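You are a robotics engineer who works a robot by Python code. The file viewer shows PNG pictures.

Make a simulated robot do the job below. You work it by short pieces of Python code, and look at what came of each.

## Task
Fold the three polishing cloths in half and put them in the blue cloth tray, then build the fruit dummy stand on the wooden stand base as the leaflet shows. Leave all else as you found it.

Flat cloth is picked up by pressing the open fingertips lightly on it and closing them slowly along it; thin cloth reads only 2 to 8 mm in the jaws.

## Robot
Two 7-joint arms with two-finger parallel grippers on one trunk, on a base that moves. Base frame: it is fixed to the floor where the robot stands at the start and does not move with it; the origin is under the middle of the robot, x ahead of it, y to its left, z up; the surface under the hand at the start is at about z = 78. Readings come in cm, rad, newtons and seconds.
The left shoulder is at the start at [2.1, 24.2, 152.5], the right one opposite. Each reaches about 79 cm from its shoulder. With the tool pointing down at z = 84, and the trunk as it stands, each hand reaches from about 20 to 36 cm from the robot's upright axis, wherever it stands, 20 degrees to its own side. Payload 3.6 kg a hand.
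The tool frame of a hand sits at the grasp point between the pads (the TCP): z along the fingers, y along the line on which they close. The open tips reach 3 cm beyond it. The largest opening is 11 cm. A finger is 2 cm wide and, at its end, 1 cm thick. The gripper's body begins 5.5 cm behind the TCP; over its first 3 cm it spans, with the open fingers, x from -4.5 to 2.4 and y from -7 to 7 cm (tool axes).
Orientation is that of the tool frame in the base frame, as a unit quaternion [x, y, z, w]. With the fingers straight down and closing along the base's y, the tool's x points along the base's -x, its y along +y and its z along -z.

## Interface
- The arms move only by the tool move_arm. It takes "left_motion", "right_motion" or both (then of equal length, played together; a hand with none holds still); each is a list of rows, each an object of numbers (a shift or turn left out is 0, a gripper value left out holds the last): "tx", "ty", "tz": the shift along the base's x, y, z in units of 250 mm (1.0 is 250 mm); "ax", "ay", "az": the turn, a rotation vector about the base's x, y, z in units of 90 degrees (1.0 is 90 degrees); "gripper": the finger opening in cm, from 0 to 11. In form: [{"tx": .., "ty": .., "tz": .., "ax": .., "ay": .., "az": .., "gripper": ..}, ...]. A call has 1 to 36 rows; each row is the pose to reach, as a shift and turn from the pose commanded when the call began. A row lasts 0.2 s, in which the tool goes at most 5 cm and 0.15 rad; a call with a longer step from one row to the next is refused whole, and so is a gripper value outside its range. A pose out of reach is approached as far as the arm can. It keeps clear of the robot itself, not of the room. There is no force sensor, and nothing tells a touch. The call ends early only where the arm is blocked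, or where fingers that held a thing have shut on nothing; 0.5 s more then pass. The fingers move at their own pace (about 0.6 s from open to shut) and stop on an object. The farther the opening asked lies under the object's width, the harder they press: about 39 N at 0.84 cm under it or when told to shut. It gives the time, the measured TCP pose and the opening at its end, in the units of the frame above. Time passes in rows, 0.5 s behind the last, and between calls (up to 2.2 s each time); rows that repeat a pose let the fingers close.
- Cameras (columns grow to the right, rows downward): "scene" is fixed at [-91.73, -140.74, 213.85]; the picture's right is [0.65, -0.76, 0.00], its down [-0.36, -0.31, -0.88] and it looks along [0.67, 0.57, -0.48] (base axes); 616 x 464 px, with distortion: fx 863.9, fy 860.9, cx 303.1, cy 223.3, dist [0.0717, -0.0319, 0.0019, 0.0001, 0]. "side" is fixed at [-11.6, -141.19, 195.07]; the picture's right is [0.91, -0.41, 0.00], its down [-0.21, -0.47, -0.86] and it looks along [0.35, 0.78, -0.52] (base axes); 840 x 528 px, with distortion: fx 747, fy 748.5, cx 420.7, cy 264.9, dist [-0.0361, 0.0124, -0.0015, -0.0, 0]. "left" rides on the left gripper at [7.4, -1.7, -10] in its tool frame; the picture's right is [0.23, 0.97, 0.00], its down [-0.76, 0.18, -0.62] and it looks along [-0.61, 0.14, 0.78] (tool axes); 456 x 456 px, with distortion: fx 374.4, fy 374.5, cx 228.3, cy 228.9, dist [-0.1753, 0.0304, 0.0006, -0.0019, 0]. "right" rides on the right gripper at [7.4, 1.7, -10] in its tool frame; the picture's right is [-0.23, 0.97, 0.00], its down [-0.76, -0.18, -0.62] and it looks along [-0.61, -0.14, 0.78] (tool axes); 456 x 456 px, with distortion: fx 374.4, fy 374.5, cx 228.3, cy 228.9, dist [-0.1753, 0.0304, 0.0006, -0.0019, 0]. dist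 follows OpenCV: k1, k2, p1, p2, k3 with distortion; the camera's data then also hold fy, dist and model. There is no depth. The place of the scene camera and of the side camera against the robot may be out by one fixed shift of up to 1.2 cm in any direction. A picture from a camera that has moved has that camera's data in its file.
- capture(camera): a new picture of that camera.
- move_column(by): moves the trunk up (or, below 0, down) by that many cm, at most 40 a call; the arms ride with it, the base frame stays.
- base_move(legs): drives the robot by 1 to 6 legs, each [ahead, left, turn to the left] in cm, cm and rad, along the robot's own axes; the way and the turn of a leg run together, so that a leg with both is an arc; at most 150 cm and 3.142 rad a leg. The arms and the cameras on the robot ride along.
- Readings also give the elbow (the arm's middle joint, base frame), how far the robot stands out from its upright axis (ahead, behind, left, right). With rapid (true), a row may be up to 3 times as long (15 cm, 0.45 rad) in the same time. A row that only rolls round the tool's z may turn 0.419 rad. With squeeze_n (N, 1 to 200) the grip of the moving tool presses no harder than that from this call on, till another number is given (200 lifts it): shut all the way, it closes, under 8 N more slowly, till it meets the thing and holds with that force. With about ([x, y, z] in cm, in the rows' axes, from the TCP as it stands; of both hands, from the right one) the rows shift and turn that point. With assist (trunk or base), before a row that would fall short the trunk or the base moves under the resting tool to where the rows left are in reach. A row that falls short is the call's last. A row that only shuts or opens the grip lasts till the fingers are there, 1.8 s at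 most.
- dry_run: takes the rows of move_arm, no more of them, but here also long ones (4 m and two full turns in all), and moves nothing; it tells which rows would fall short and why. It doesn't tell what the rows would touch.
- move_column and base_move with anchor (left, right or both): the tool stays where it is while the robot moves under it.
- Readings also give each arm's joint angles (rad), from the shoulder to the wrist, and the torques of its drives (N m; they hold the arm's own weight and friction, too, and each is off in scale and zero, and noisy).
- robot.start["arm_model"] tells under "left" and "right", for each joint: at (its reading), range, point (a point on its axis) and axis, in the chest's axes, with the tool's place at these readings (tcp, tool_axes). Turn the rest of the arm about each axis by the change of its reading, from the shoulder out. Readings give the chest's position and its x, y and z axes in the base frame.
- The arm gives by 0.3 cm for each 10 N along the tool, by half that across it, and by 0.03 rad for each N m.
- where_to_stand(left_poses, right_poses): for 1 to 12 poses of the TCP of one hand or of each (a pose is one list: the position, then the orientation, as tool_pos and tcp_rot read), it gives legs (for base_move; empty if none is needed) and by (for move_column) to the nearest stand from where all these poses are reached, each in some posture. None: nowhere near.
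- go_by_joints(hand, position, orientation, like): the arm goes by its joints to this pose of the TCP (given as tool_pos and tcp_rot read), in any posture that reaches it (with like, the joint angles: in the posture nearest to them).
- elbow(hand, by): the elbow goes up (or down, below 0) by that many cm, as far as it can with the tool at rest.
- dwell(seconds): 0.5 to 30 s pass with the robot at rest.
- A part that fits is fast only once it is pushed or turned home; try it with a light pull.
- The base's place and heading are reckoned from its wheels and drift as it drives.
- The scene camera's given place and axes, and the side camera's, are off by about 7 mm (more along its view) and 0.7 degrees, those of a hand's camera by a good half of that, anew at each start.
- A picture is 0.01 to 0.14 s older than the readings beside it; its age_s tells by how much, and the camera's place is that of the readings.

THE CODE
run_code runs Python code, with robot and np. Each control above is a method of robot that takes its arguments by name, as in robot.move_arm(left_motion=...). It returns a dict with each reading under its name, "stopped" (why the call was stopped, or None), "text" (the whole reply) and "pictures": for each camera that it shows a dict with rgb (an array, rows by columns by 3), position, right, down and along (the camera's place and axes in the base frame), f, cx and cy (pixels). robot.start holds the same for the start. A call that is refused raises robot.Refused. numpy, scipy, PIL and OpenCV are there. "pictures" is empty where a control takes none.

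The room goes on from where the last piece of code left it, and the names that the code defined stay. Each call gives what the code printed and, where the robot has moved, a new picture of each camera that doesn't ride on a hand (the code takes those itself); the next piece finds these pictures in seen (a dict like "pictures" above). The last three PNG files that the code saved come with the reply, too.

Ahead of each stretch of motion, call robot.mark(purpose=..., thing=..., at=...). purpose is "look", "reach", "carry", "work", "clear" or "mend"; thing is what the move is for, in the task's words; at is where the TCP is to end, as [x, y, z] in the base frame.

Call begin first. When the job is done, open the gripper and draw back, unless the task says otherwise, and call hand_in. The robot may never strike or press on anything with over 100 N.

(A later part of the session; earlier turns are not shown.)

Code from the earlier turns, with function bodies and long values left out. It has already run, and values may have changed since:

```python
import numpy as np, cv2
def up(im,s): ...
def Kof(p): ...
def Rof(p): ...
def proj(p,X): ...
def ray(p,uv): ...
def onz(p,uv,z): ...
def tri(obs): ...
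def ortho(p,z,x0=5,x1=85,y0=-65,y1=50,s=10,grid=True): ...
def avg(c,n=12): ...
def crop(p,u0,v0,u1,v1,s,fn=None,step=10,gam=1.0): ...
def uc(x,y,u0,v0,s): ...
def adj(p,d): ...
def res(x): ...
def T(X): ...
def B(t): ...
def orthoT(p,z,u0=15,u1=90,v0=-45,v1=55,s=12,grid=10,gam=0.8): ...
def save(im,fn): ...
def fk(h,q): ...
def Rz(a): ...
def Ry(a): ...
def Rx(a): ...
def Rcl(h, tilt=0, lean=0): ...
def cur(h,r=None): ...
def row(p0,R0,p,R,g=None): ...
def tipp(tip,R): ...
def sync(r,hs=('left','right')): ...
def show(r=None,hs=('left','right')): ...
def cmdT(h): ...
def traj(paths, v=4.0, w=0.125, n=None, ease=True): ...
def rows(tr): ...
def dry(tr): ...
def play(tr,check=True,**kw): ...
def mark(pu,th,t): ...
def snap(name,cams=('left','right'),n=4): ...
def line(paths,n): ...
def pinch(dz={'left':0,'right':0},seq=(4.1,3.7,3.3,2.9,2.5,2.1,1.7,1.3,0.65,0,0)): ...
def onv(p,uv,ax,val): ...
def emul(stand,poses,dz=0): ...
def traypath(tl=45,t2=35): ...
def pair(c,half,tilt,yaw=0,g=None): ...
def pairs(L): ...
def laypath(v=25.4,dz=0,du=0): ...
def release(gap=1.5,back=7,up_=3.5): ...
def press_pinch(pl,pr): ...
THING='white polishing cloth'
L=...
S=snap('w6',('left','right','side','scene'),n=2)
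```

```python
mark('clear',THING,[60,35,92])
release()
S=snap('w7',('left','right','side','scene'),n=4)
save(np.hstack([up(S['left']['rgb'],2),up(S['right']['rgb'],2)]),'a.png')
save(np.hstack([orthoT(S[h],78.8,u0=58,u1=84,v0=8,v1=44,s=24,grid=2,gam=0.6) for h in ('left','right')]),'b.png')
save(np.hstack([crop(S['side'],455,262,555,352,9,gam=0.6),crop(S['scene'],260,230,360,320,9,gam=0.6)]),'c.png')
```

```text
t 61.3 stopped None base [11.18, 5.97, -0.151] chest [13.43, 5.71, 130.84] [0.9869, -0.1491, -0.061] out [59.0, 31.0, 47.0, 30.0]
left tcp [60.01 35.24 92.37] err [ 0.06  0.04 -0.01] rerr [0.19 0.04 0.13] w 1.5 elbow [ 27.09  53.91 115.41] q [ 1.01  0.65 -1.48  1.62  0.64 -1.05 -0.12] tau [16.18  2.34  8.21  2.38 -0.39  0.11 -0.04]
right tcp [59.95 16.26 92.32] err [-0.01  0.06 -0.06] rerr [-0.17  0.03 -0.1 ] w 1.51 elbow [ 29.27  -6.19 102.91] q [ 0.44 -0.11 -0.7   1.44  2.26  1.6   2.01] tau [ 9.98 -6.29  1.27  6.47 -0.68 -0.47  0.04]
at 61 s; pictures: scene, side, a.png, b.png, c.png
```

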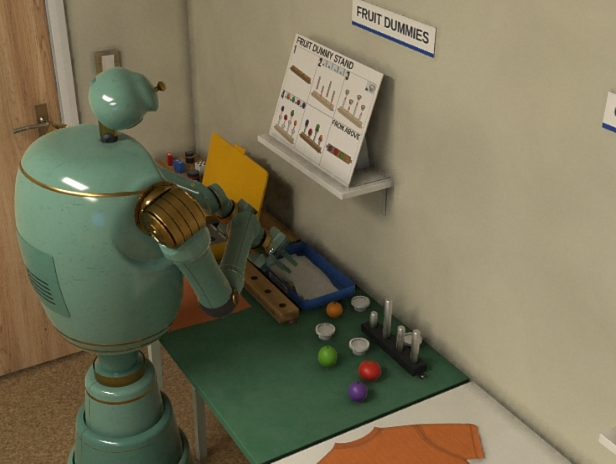

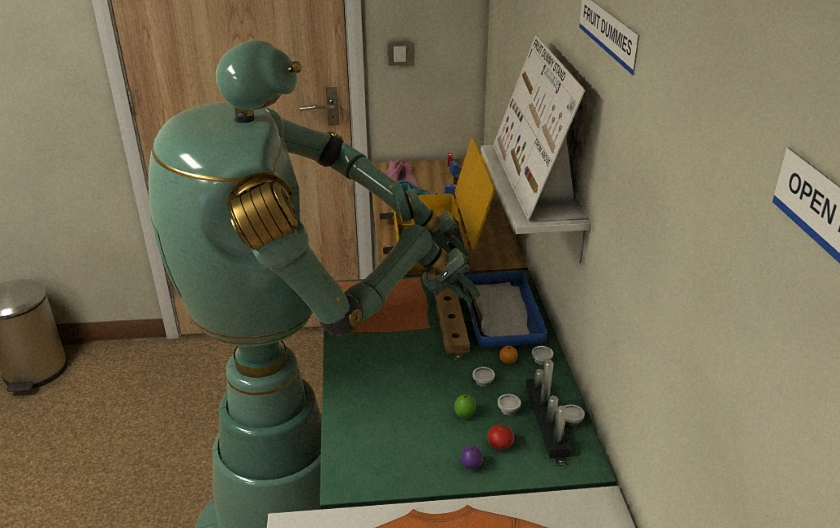

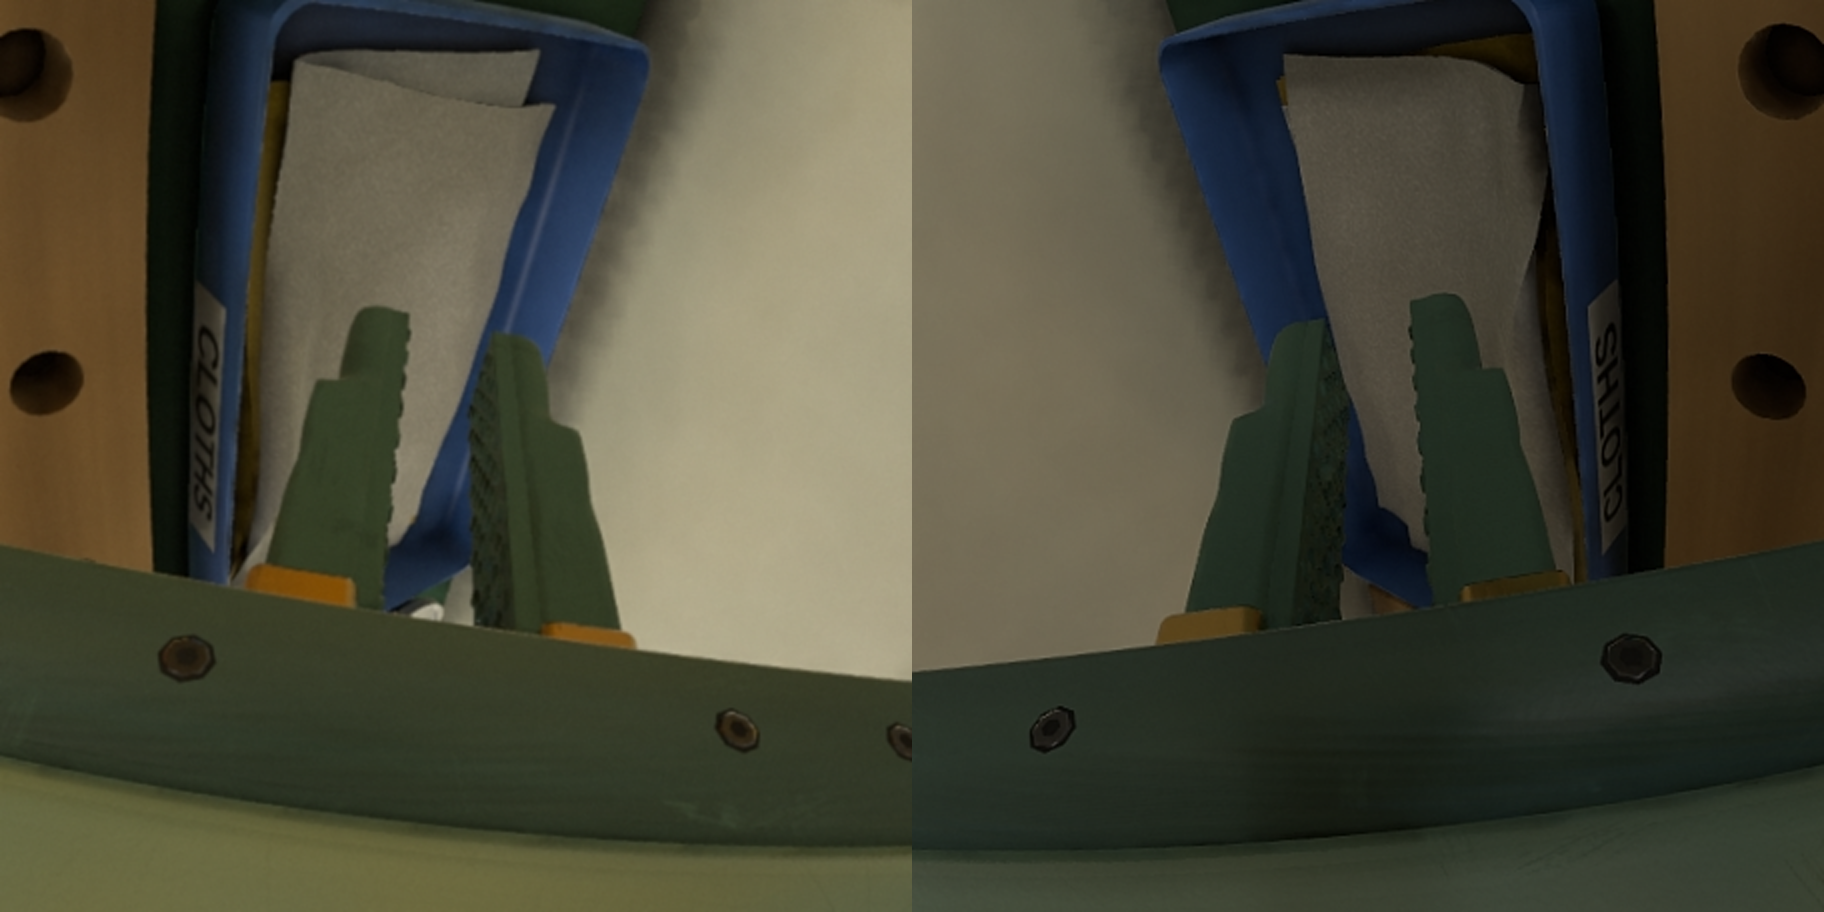

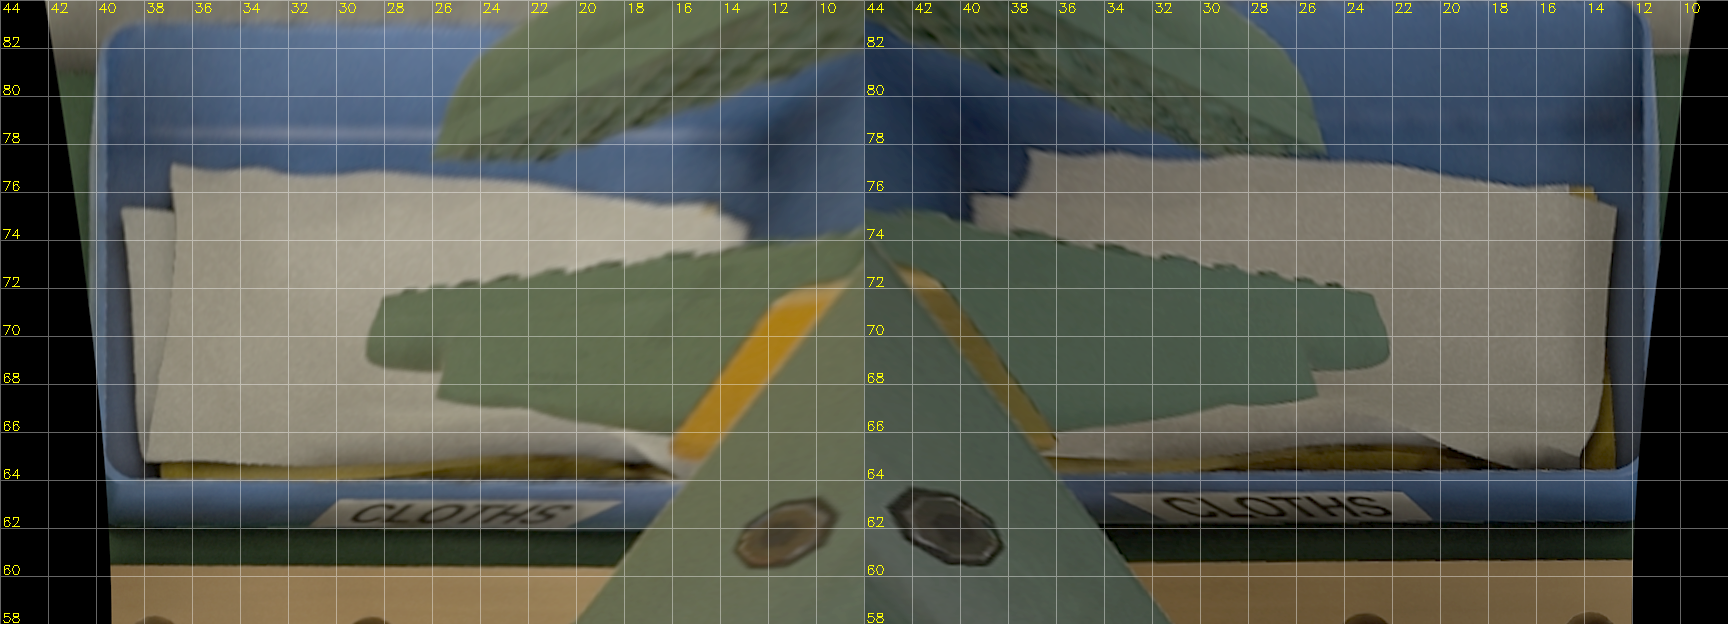

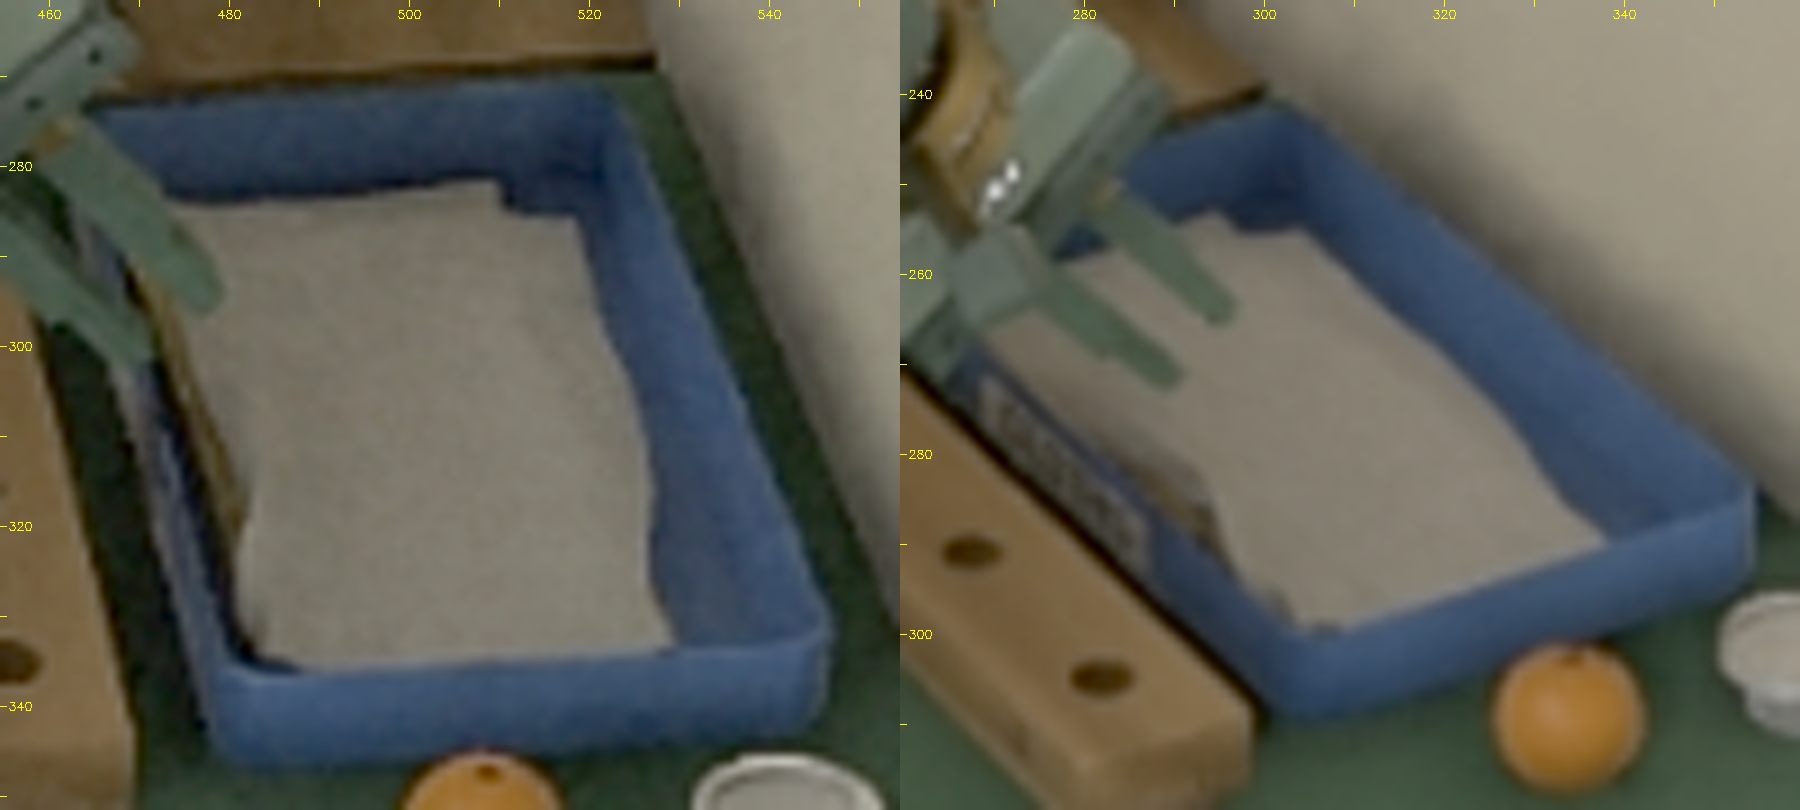

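```python
R45=Rcl('left',46)
tr=traj({'left':[tipp([69.5,34,85],R45)+(0.0,),tipp([71.3,33.8,81],R45),tipp([71.3,33.8,79.3],R45)]},v=2.0)
print(dry(tr))
mark('mend',THING,tr['left'][-1][0])
play(tr)
S=snap('w8',('left','right'),n=3)
save(np.hstack([up(S['left']['rgb'],2),up(S['right']['rgb'],2)]),'a.png')
save(np.hstack([orthoT(S[h],78.8,u0=58,u1=84,v0=8,v1=44,s=24,grid=2,gam=0.6) for h in ('left','right')]),'b.png')
```

```text
(10, 'every row is in reach')
t 63.8 stopped None base [11.18, 5.97, -0.151] chest [13.43, 5.71, 130.87] [0.987, -0.1491, -0.0608] out [67.0, 31.0, 31.0, 30.0]
left tcp [69.22 33.84 81.33] err [ 0.07  0.04 -0.05] rerr [-0.22 -0.03 -0.05] w 0.0 elbow [ 32.6   39.2  111.49] q [ 0.97  0.13 -1.58  0.55  0.46 -0.36 -0.36] tau [18.34  0.5   4.11  1.81 -0.25  0.12  0.09]
at 64 s; pictures: scene, side, a.png, b.png
```

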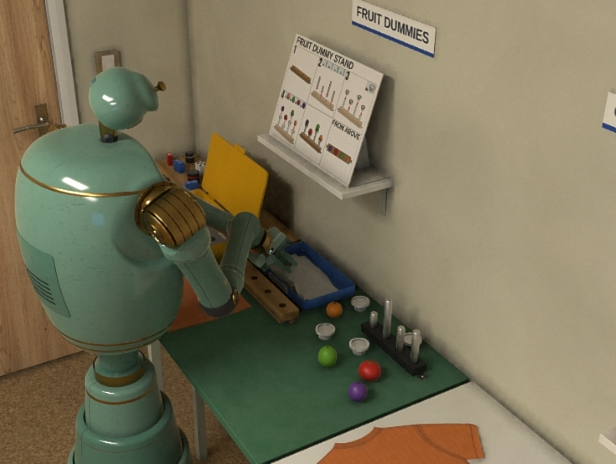

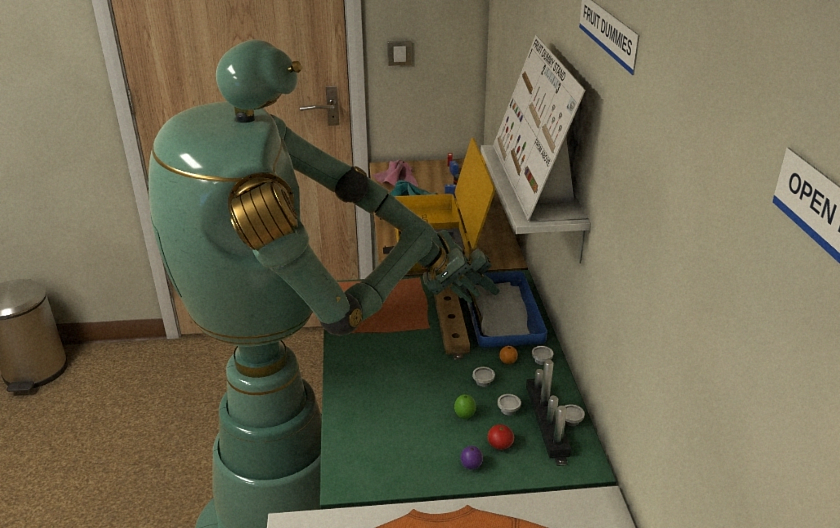

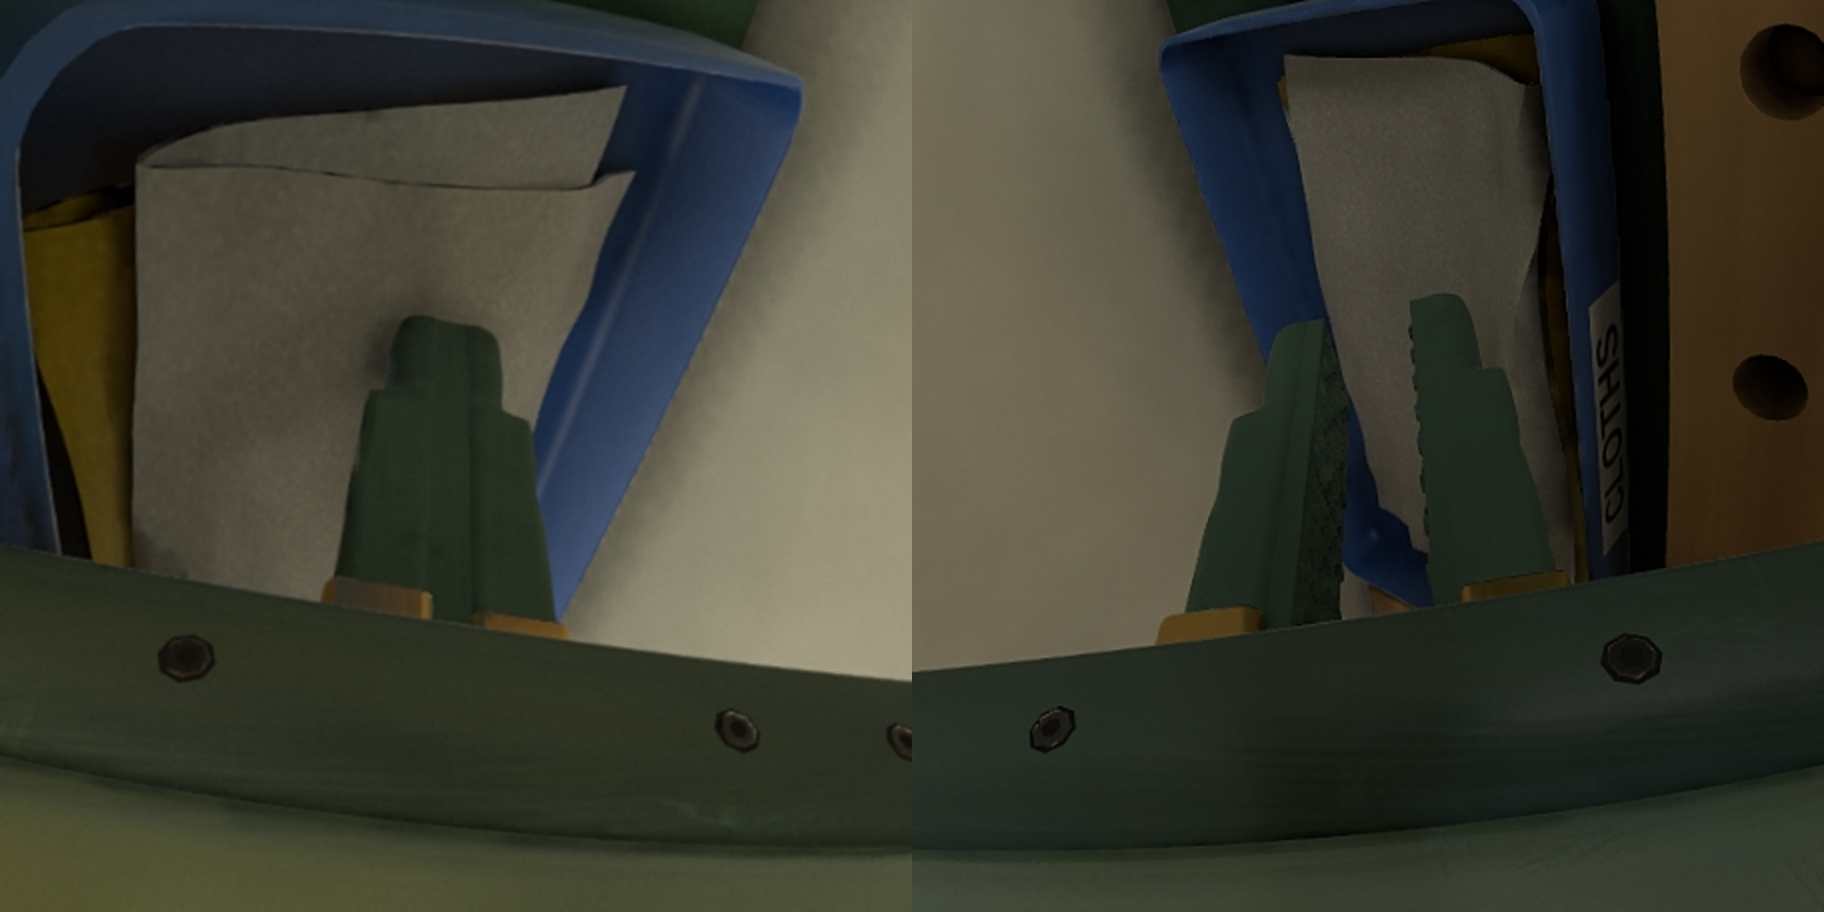

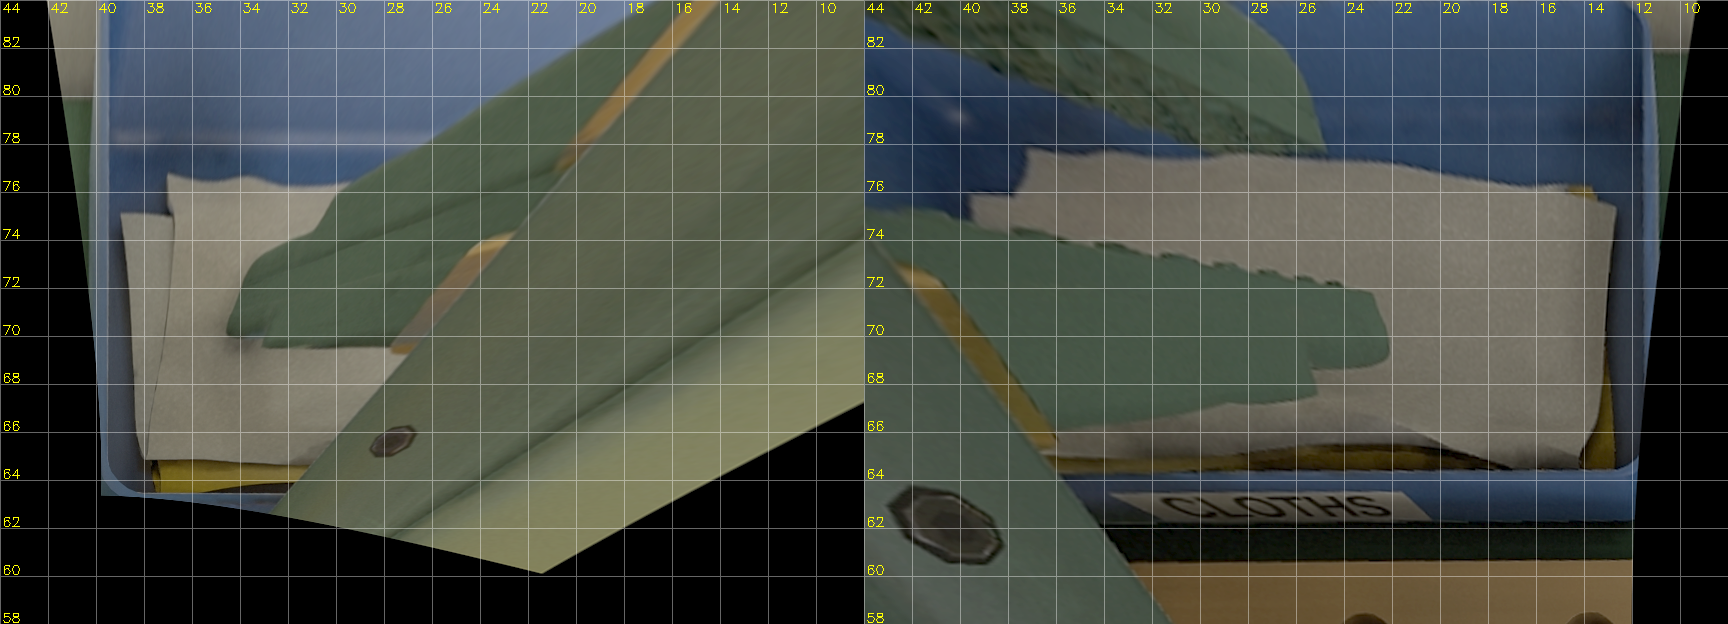

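```python
tr=traj({'left':[tipp([71.3,33.8,78.95],R45),tipp([70.8,34.4,78.95],R45)]},n=4,ease=False)
play(tr)
S=snap('w9',('left','right'),n=3)
save(np.hstack([up(S['left']['rgb'],2),up(S['right']['rgb'],2)]),'a.png')
save(np.hstack([orthoT(S[h],78.8,u0=58,u1=84,v0=8,v1=44,s=24,grid=2,gam=0.6) for h in ('left','right')]),'b.png')
```

```text
t 65.0 stopped None base [11.18, 5.96, -0.151] chest [13.38, 5.73, 130.87] [0.987, -0.1493, -0.0603] out [67.0, 31.0, 32.0, 30.0]
left tcp [68.83 34.27 81.21] err [ 0.19 -0.13  0.18] rerr [-0.25 -0.41 -0.26] w 0.0 elbow [ 32.25  39.91 111.3 ] q [ 0.96  0.15 -1.56  0.58  0.41 -0.37 -0.34] tau [13.78  1.36  2.63  0.37  0.01 -0.24 -0.03]
at 65 s; pictures: scene, side, a.png, b.png
```

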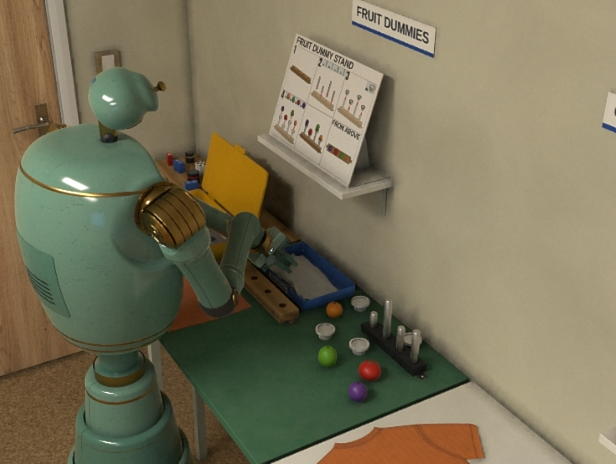

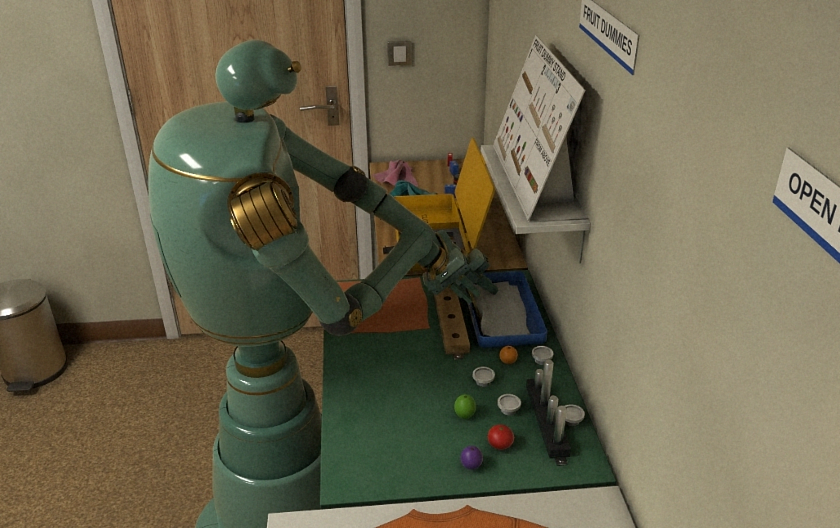

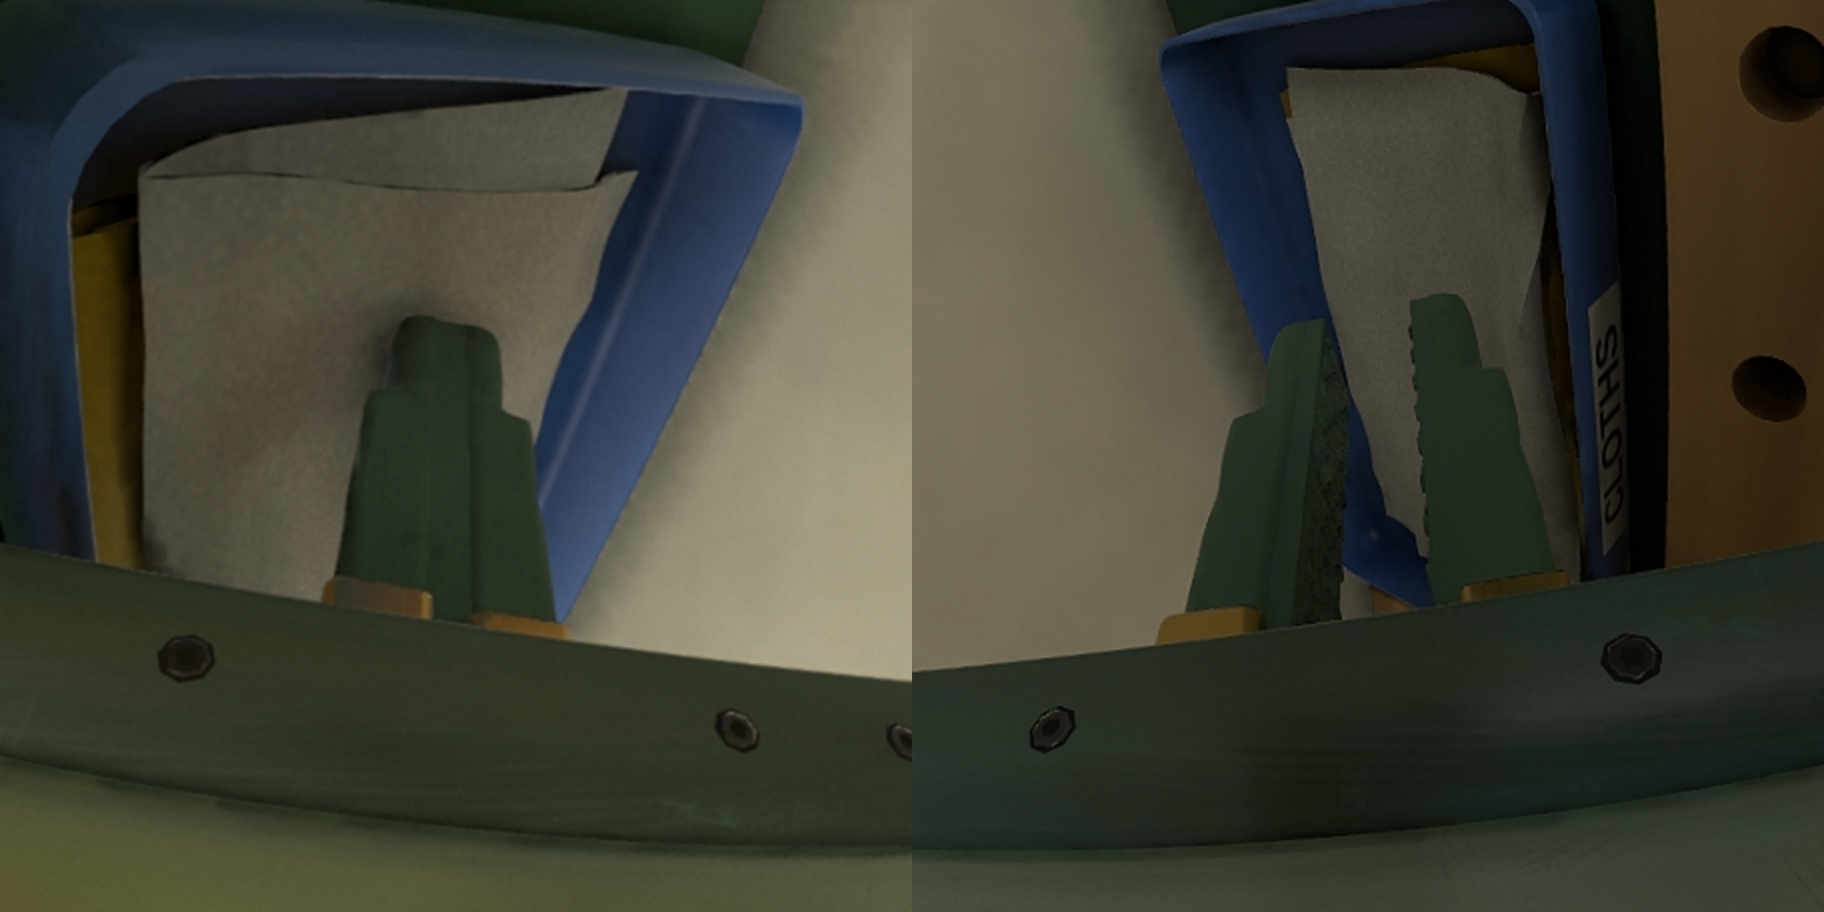

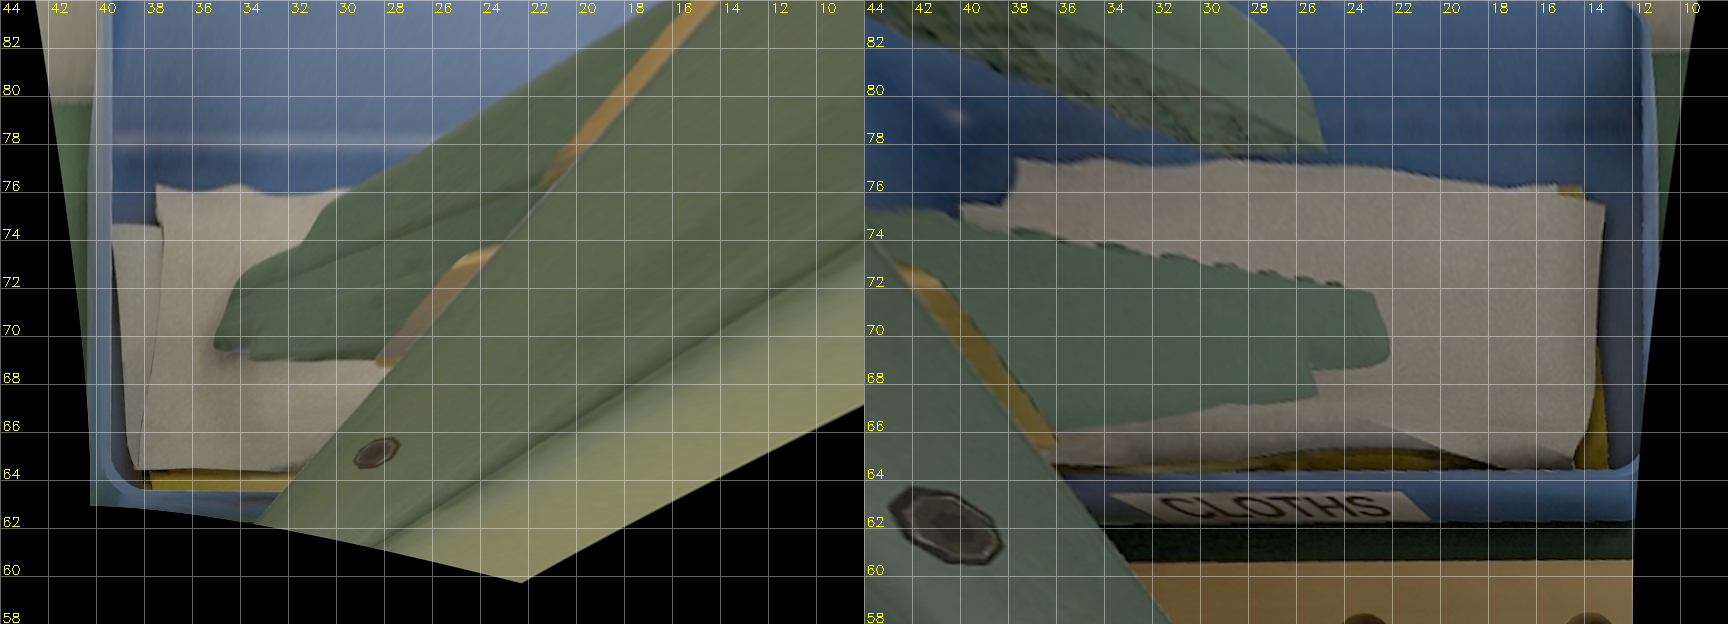

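```python
mark('mend',THING,[69.5,34,84])
tr=traj({'left':[tipp([71.5,33.7,78.97],R45),tipp([71.5,33.7,79.8],R45),tipp([71.8,34,82.5],R45)]},v=0.8)
play(tr)
r=robot.move_column(by=-8,anchor='both'); sync(r); show()
S=snap('w10',('left','right','side'),n=3)
save(np.hstack([orthoT(S[h],78.45,u0=58,u1=84,v0=8,v1=44,s=24,grid=2,gam=0.6) for h in ('left','right')]),'b.png')
```

```text
t 67.0 stopped None base [11.18, 5.97, -0.151] chest [13.44, 5.68, 130.87] [0.9869, -0.1491, -0.0609] out [68.0, 31.0, 35.0, 30.0]
left tcp [69.7  34.01 84.55] err [ 0.06  0.01 -0.03] rerr [ 0.05  0.09 -0.1 ] w 0.0 elbow [ 32.68  42.39 112.79] q [ 1.01  0.23 -1.55  0.77  0.52 -0.51 -0.35] tau [18.83  0.89  5.5   1.57 -0.35  0.15  0.06]
t 68.9 stopped None base [11.18, 5.97, -0.151] chest [15.25, 5.39, 122.97] [0.9826, -0.1484, -0.1119] out [68.0, 31.0, 42.0, 30.0]
left tcp [69.71 34.   84.59] err [0. 0. 0.] rerr [0. 0. 0.] w 0.0 elbow [ 33.38  49.07 107.69] q [ 1.14  0.44 -1.51  1.25  0.63 -0.85 -0.24] tau [18.03  1.29  7.44  1.78 -0.44  0.24 -0.01]
right tcp [60.03 16.25 92.4 ] err [0. 0. 0.] rerr [0. 0. 0.] w 1.51 elbow [32.17 -5.75 95.51] q [ 0.53 -0.1  -0.73  1.69  2.13  1.96  1.76] tau [ 9.08 -5.77  1.63  5.97 -0.52 -0.61  0.05]
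at 69 s; pictures: scene, side, b.png
```

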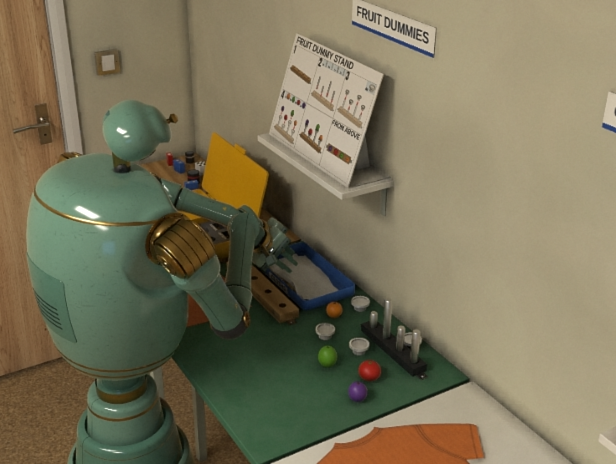

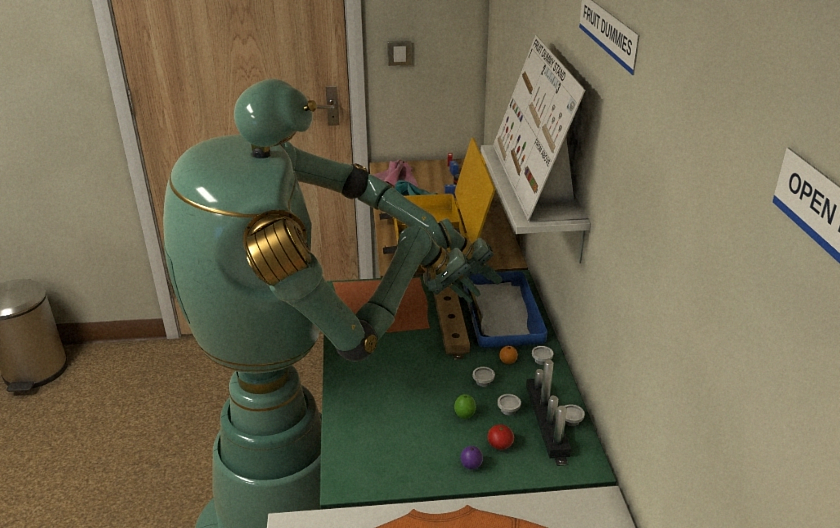

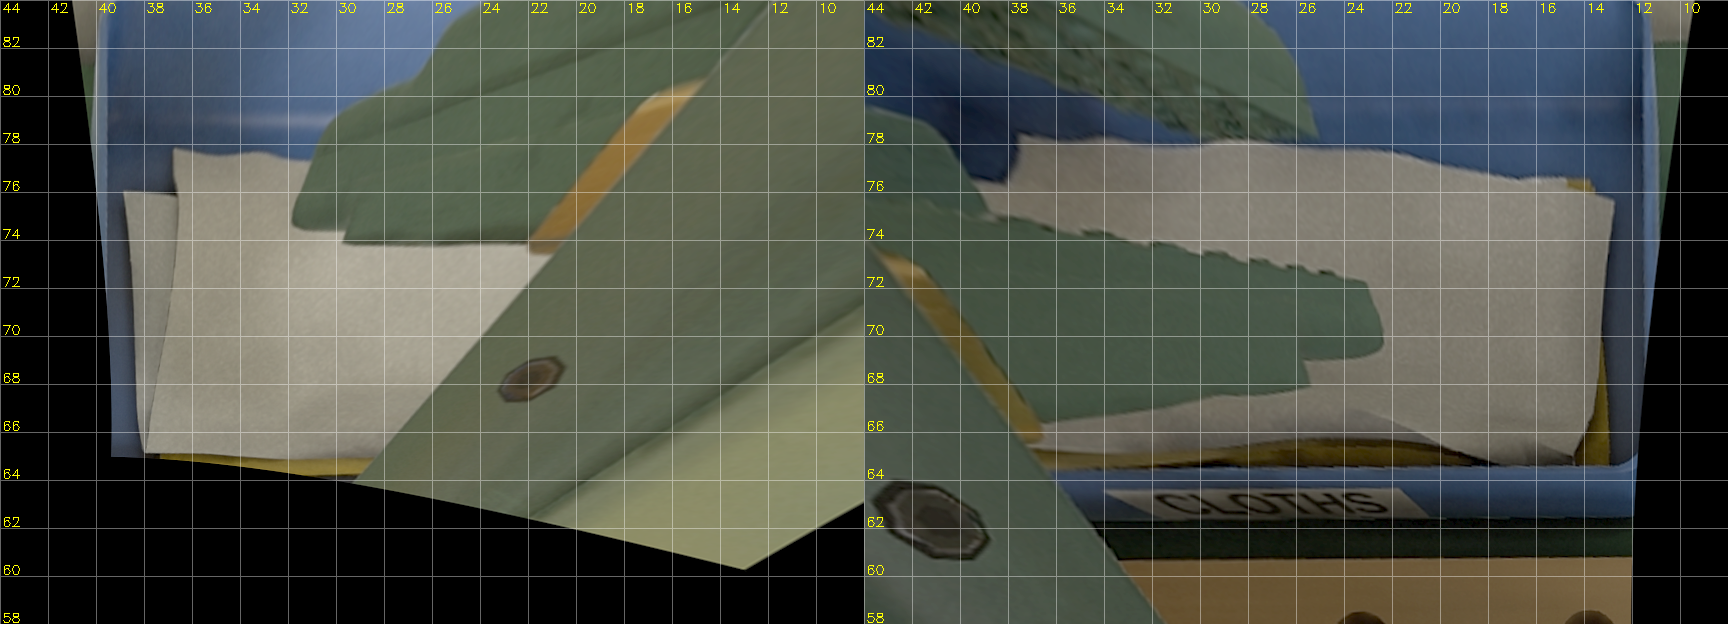

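```python
tr=traj({'left':[tipp([77.3,33.8,81],R45),tipp([77.8,33.8,78.78],R45)]},v=1.5)
mark('mend',THING,tr['left'][-1][0])
play(tr)
S=snap('w11',('left','right'),n=3)
save(np.hstack([up(S['left']['rgb'],2),up(S['right']['rgb'],2)]),'a.png')
save(np.hstack([orthoT(S[h],78.35,u0=58,u1=84,v0=8,v1=44,s=24,grid=2,gam=0.6) for h in ('left','right')]),'b.png')
```

```text
t 70.9 stopped None base [11.18, 5.97, -0.151] chest [15.18, 5.42, 123.0] [0.9826, -0.1485, -0.1113] out [73.0, 31.0, 32.0, 30.0]
left tcp [75.63 33.86 81.06] err [-0.01  0.06  0.2 ] rerr [-0.07 -0.09 -0.16] w 0.0 elbow [ 36.91  40.14 107.4 ] q [ 1.17  0.13 -1.56  0.6   0.8  -0.49 -0.6 ] tau [17.24  0.58  3.7   1.25 -0.12 -0.02  0.13]
at 71 s; pictures: scene, side, a.png, b.png
```

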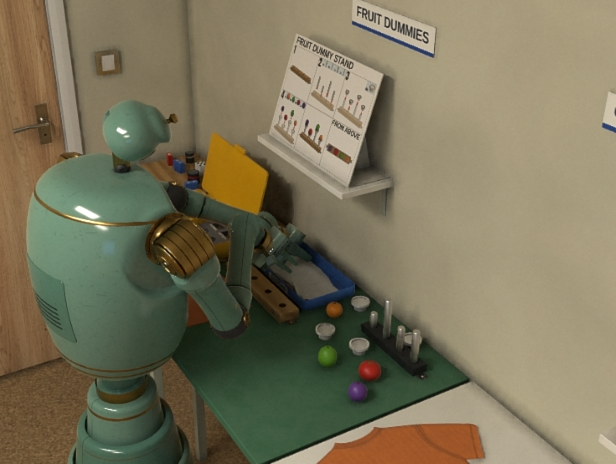

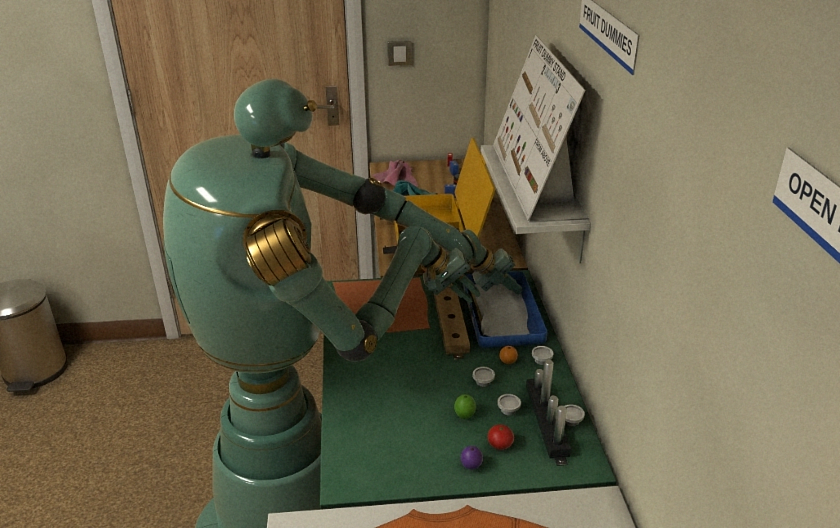

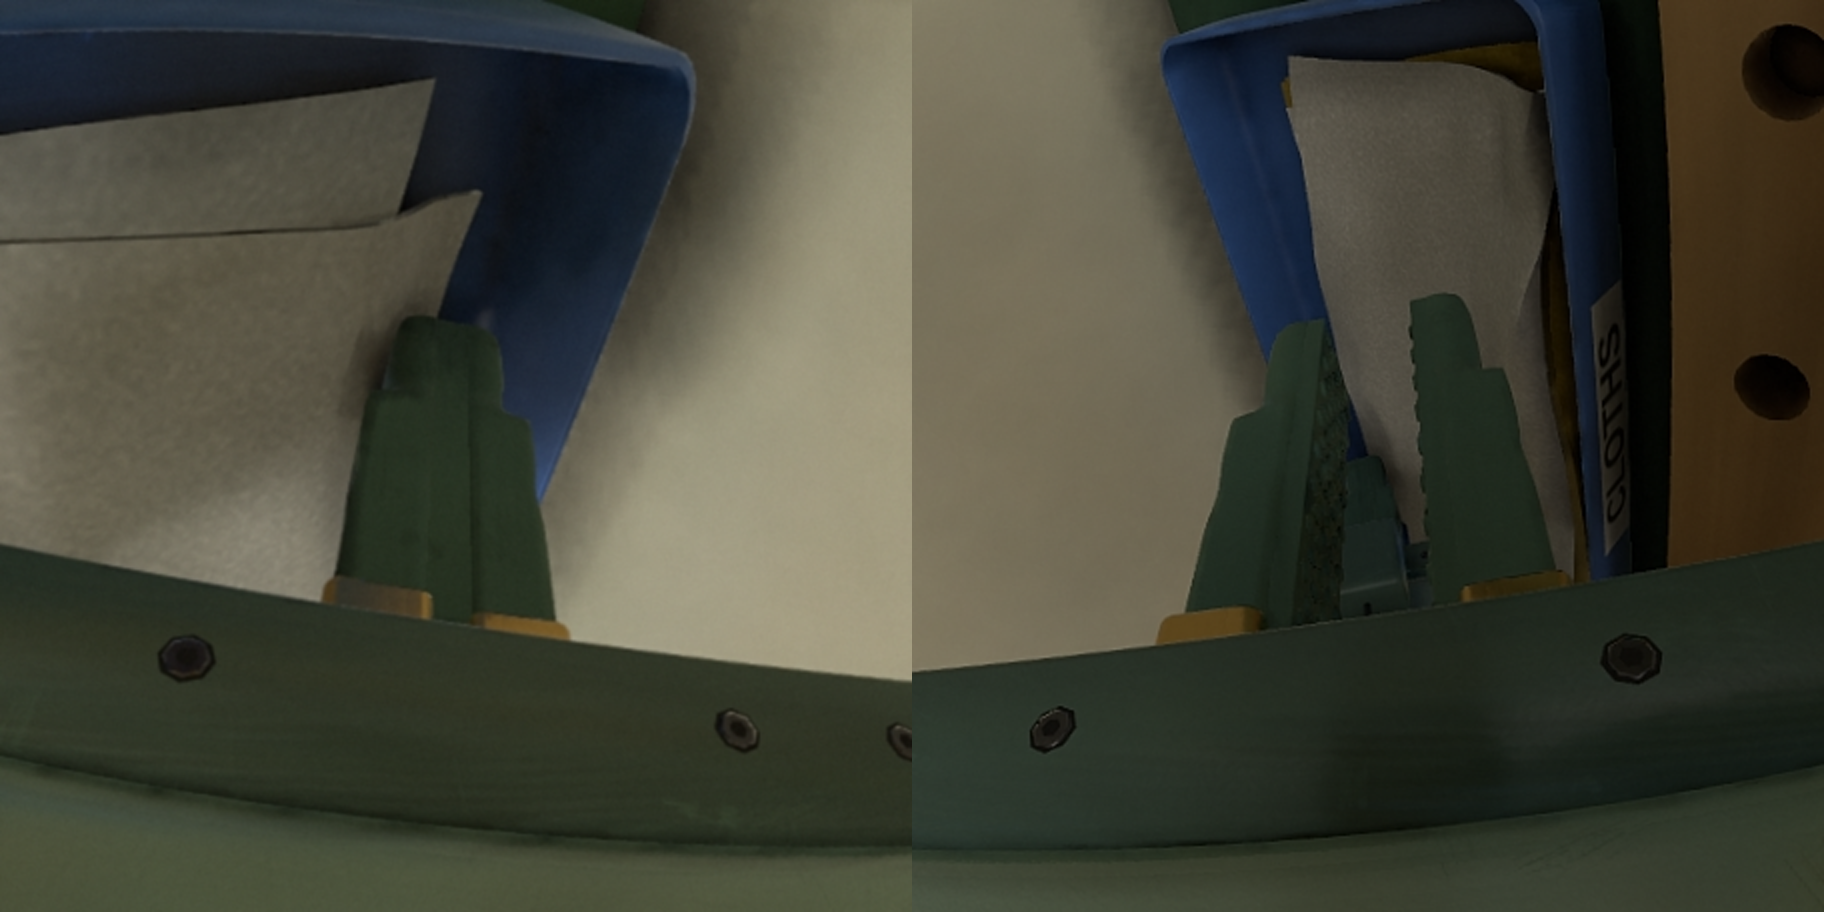

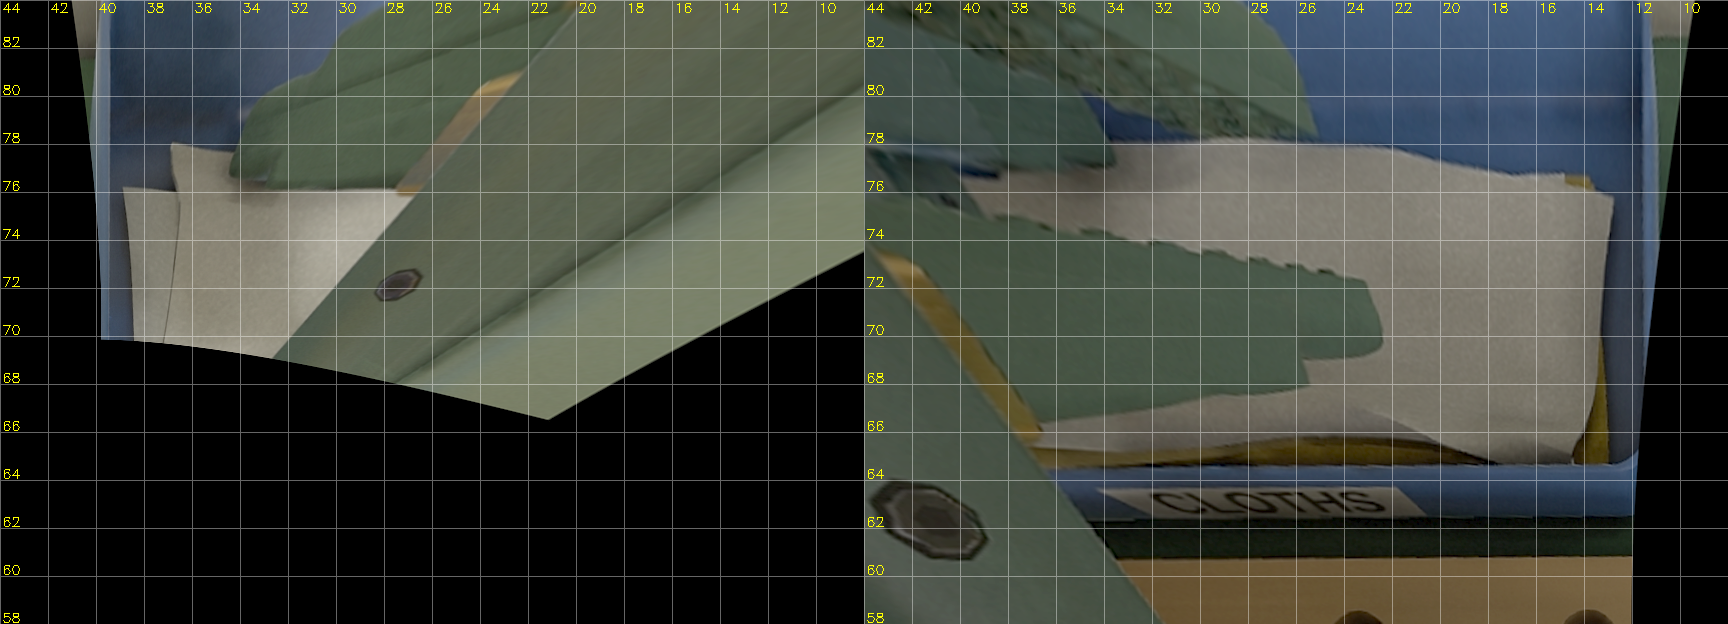

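```python
tr=traj({'left':[tipp([77.55,35.1,78.82],R45)]},n=5)
play(tr)
S=snap('w12',('left','right'),n=3)
save(np.hstack([up(S['left']['rgb'],2),up(S['right']['rgb'],2)]),'a.png')
save(np.hstack([orthoT(S[h],78.35,u0=58,u1=84,v0=8,v1=44,s=24,grid=2,gam=0.6) for h in ('left','right')]),'b.png')
```

```text
t 72.1 stopped None base [11.18, 5.97, -0.151] chest [15.19, 5.4, 122.99] [0.9826, -0.1484, -0.1115] out [73.0, 31.0, 33.0, 30.0]
left tcp [75.45 35.   81.06] err [ 0.06 -0.1   0.16] rerr [-0.1  -0.2  -0.27] w 0.0 elbow [ 36.67  41.23 107.39] q [ 1.17  0.16 -1.56  0.63  0.8  -0.48 -0.61] tau [16.72  1.85  3.65  0.75 -0.11 -0.25  0.08]
at 72 s; pictures: scene, side, a.png, b.png
```

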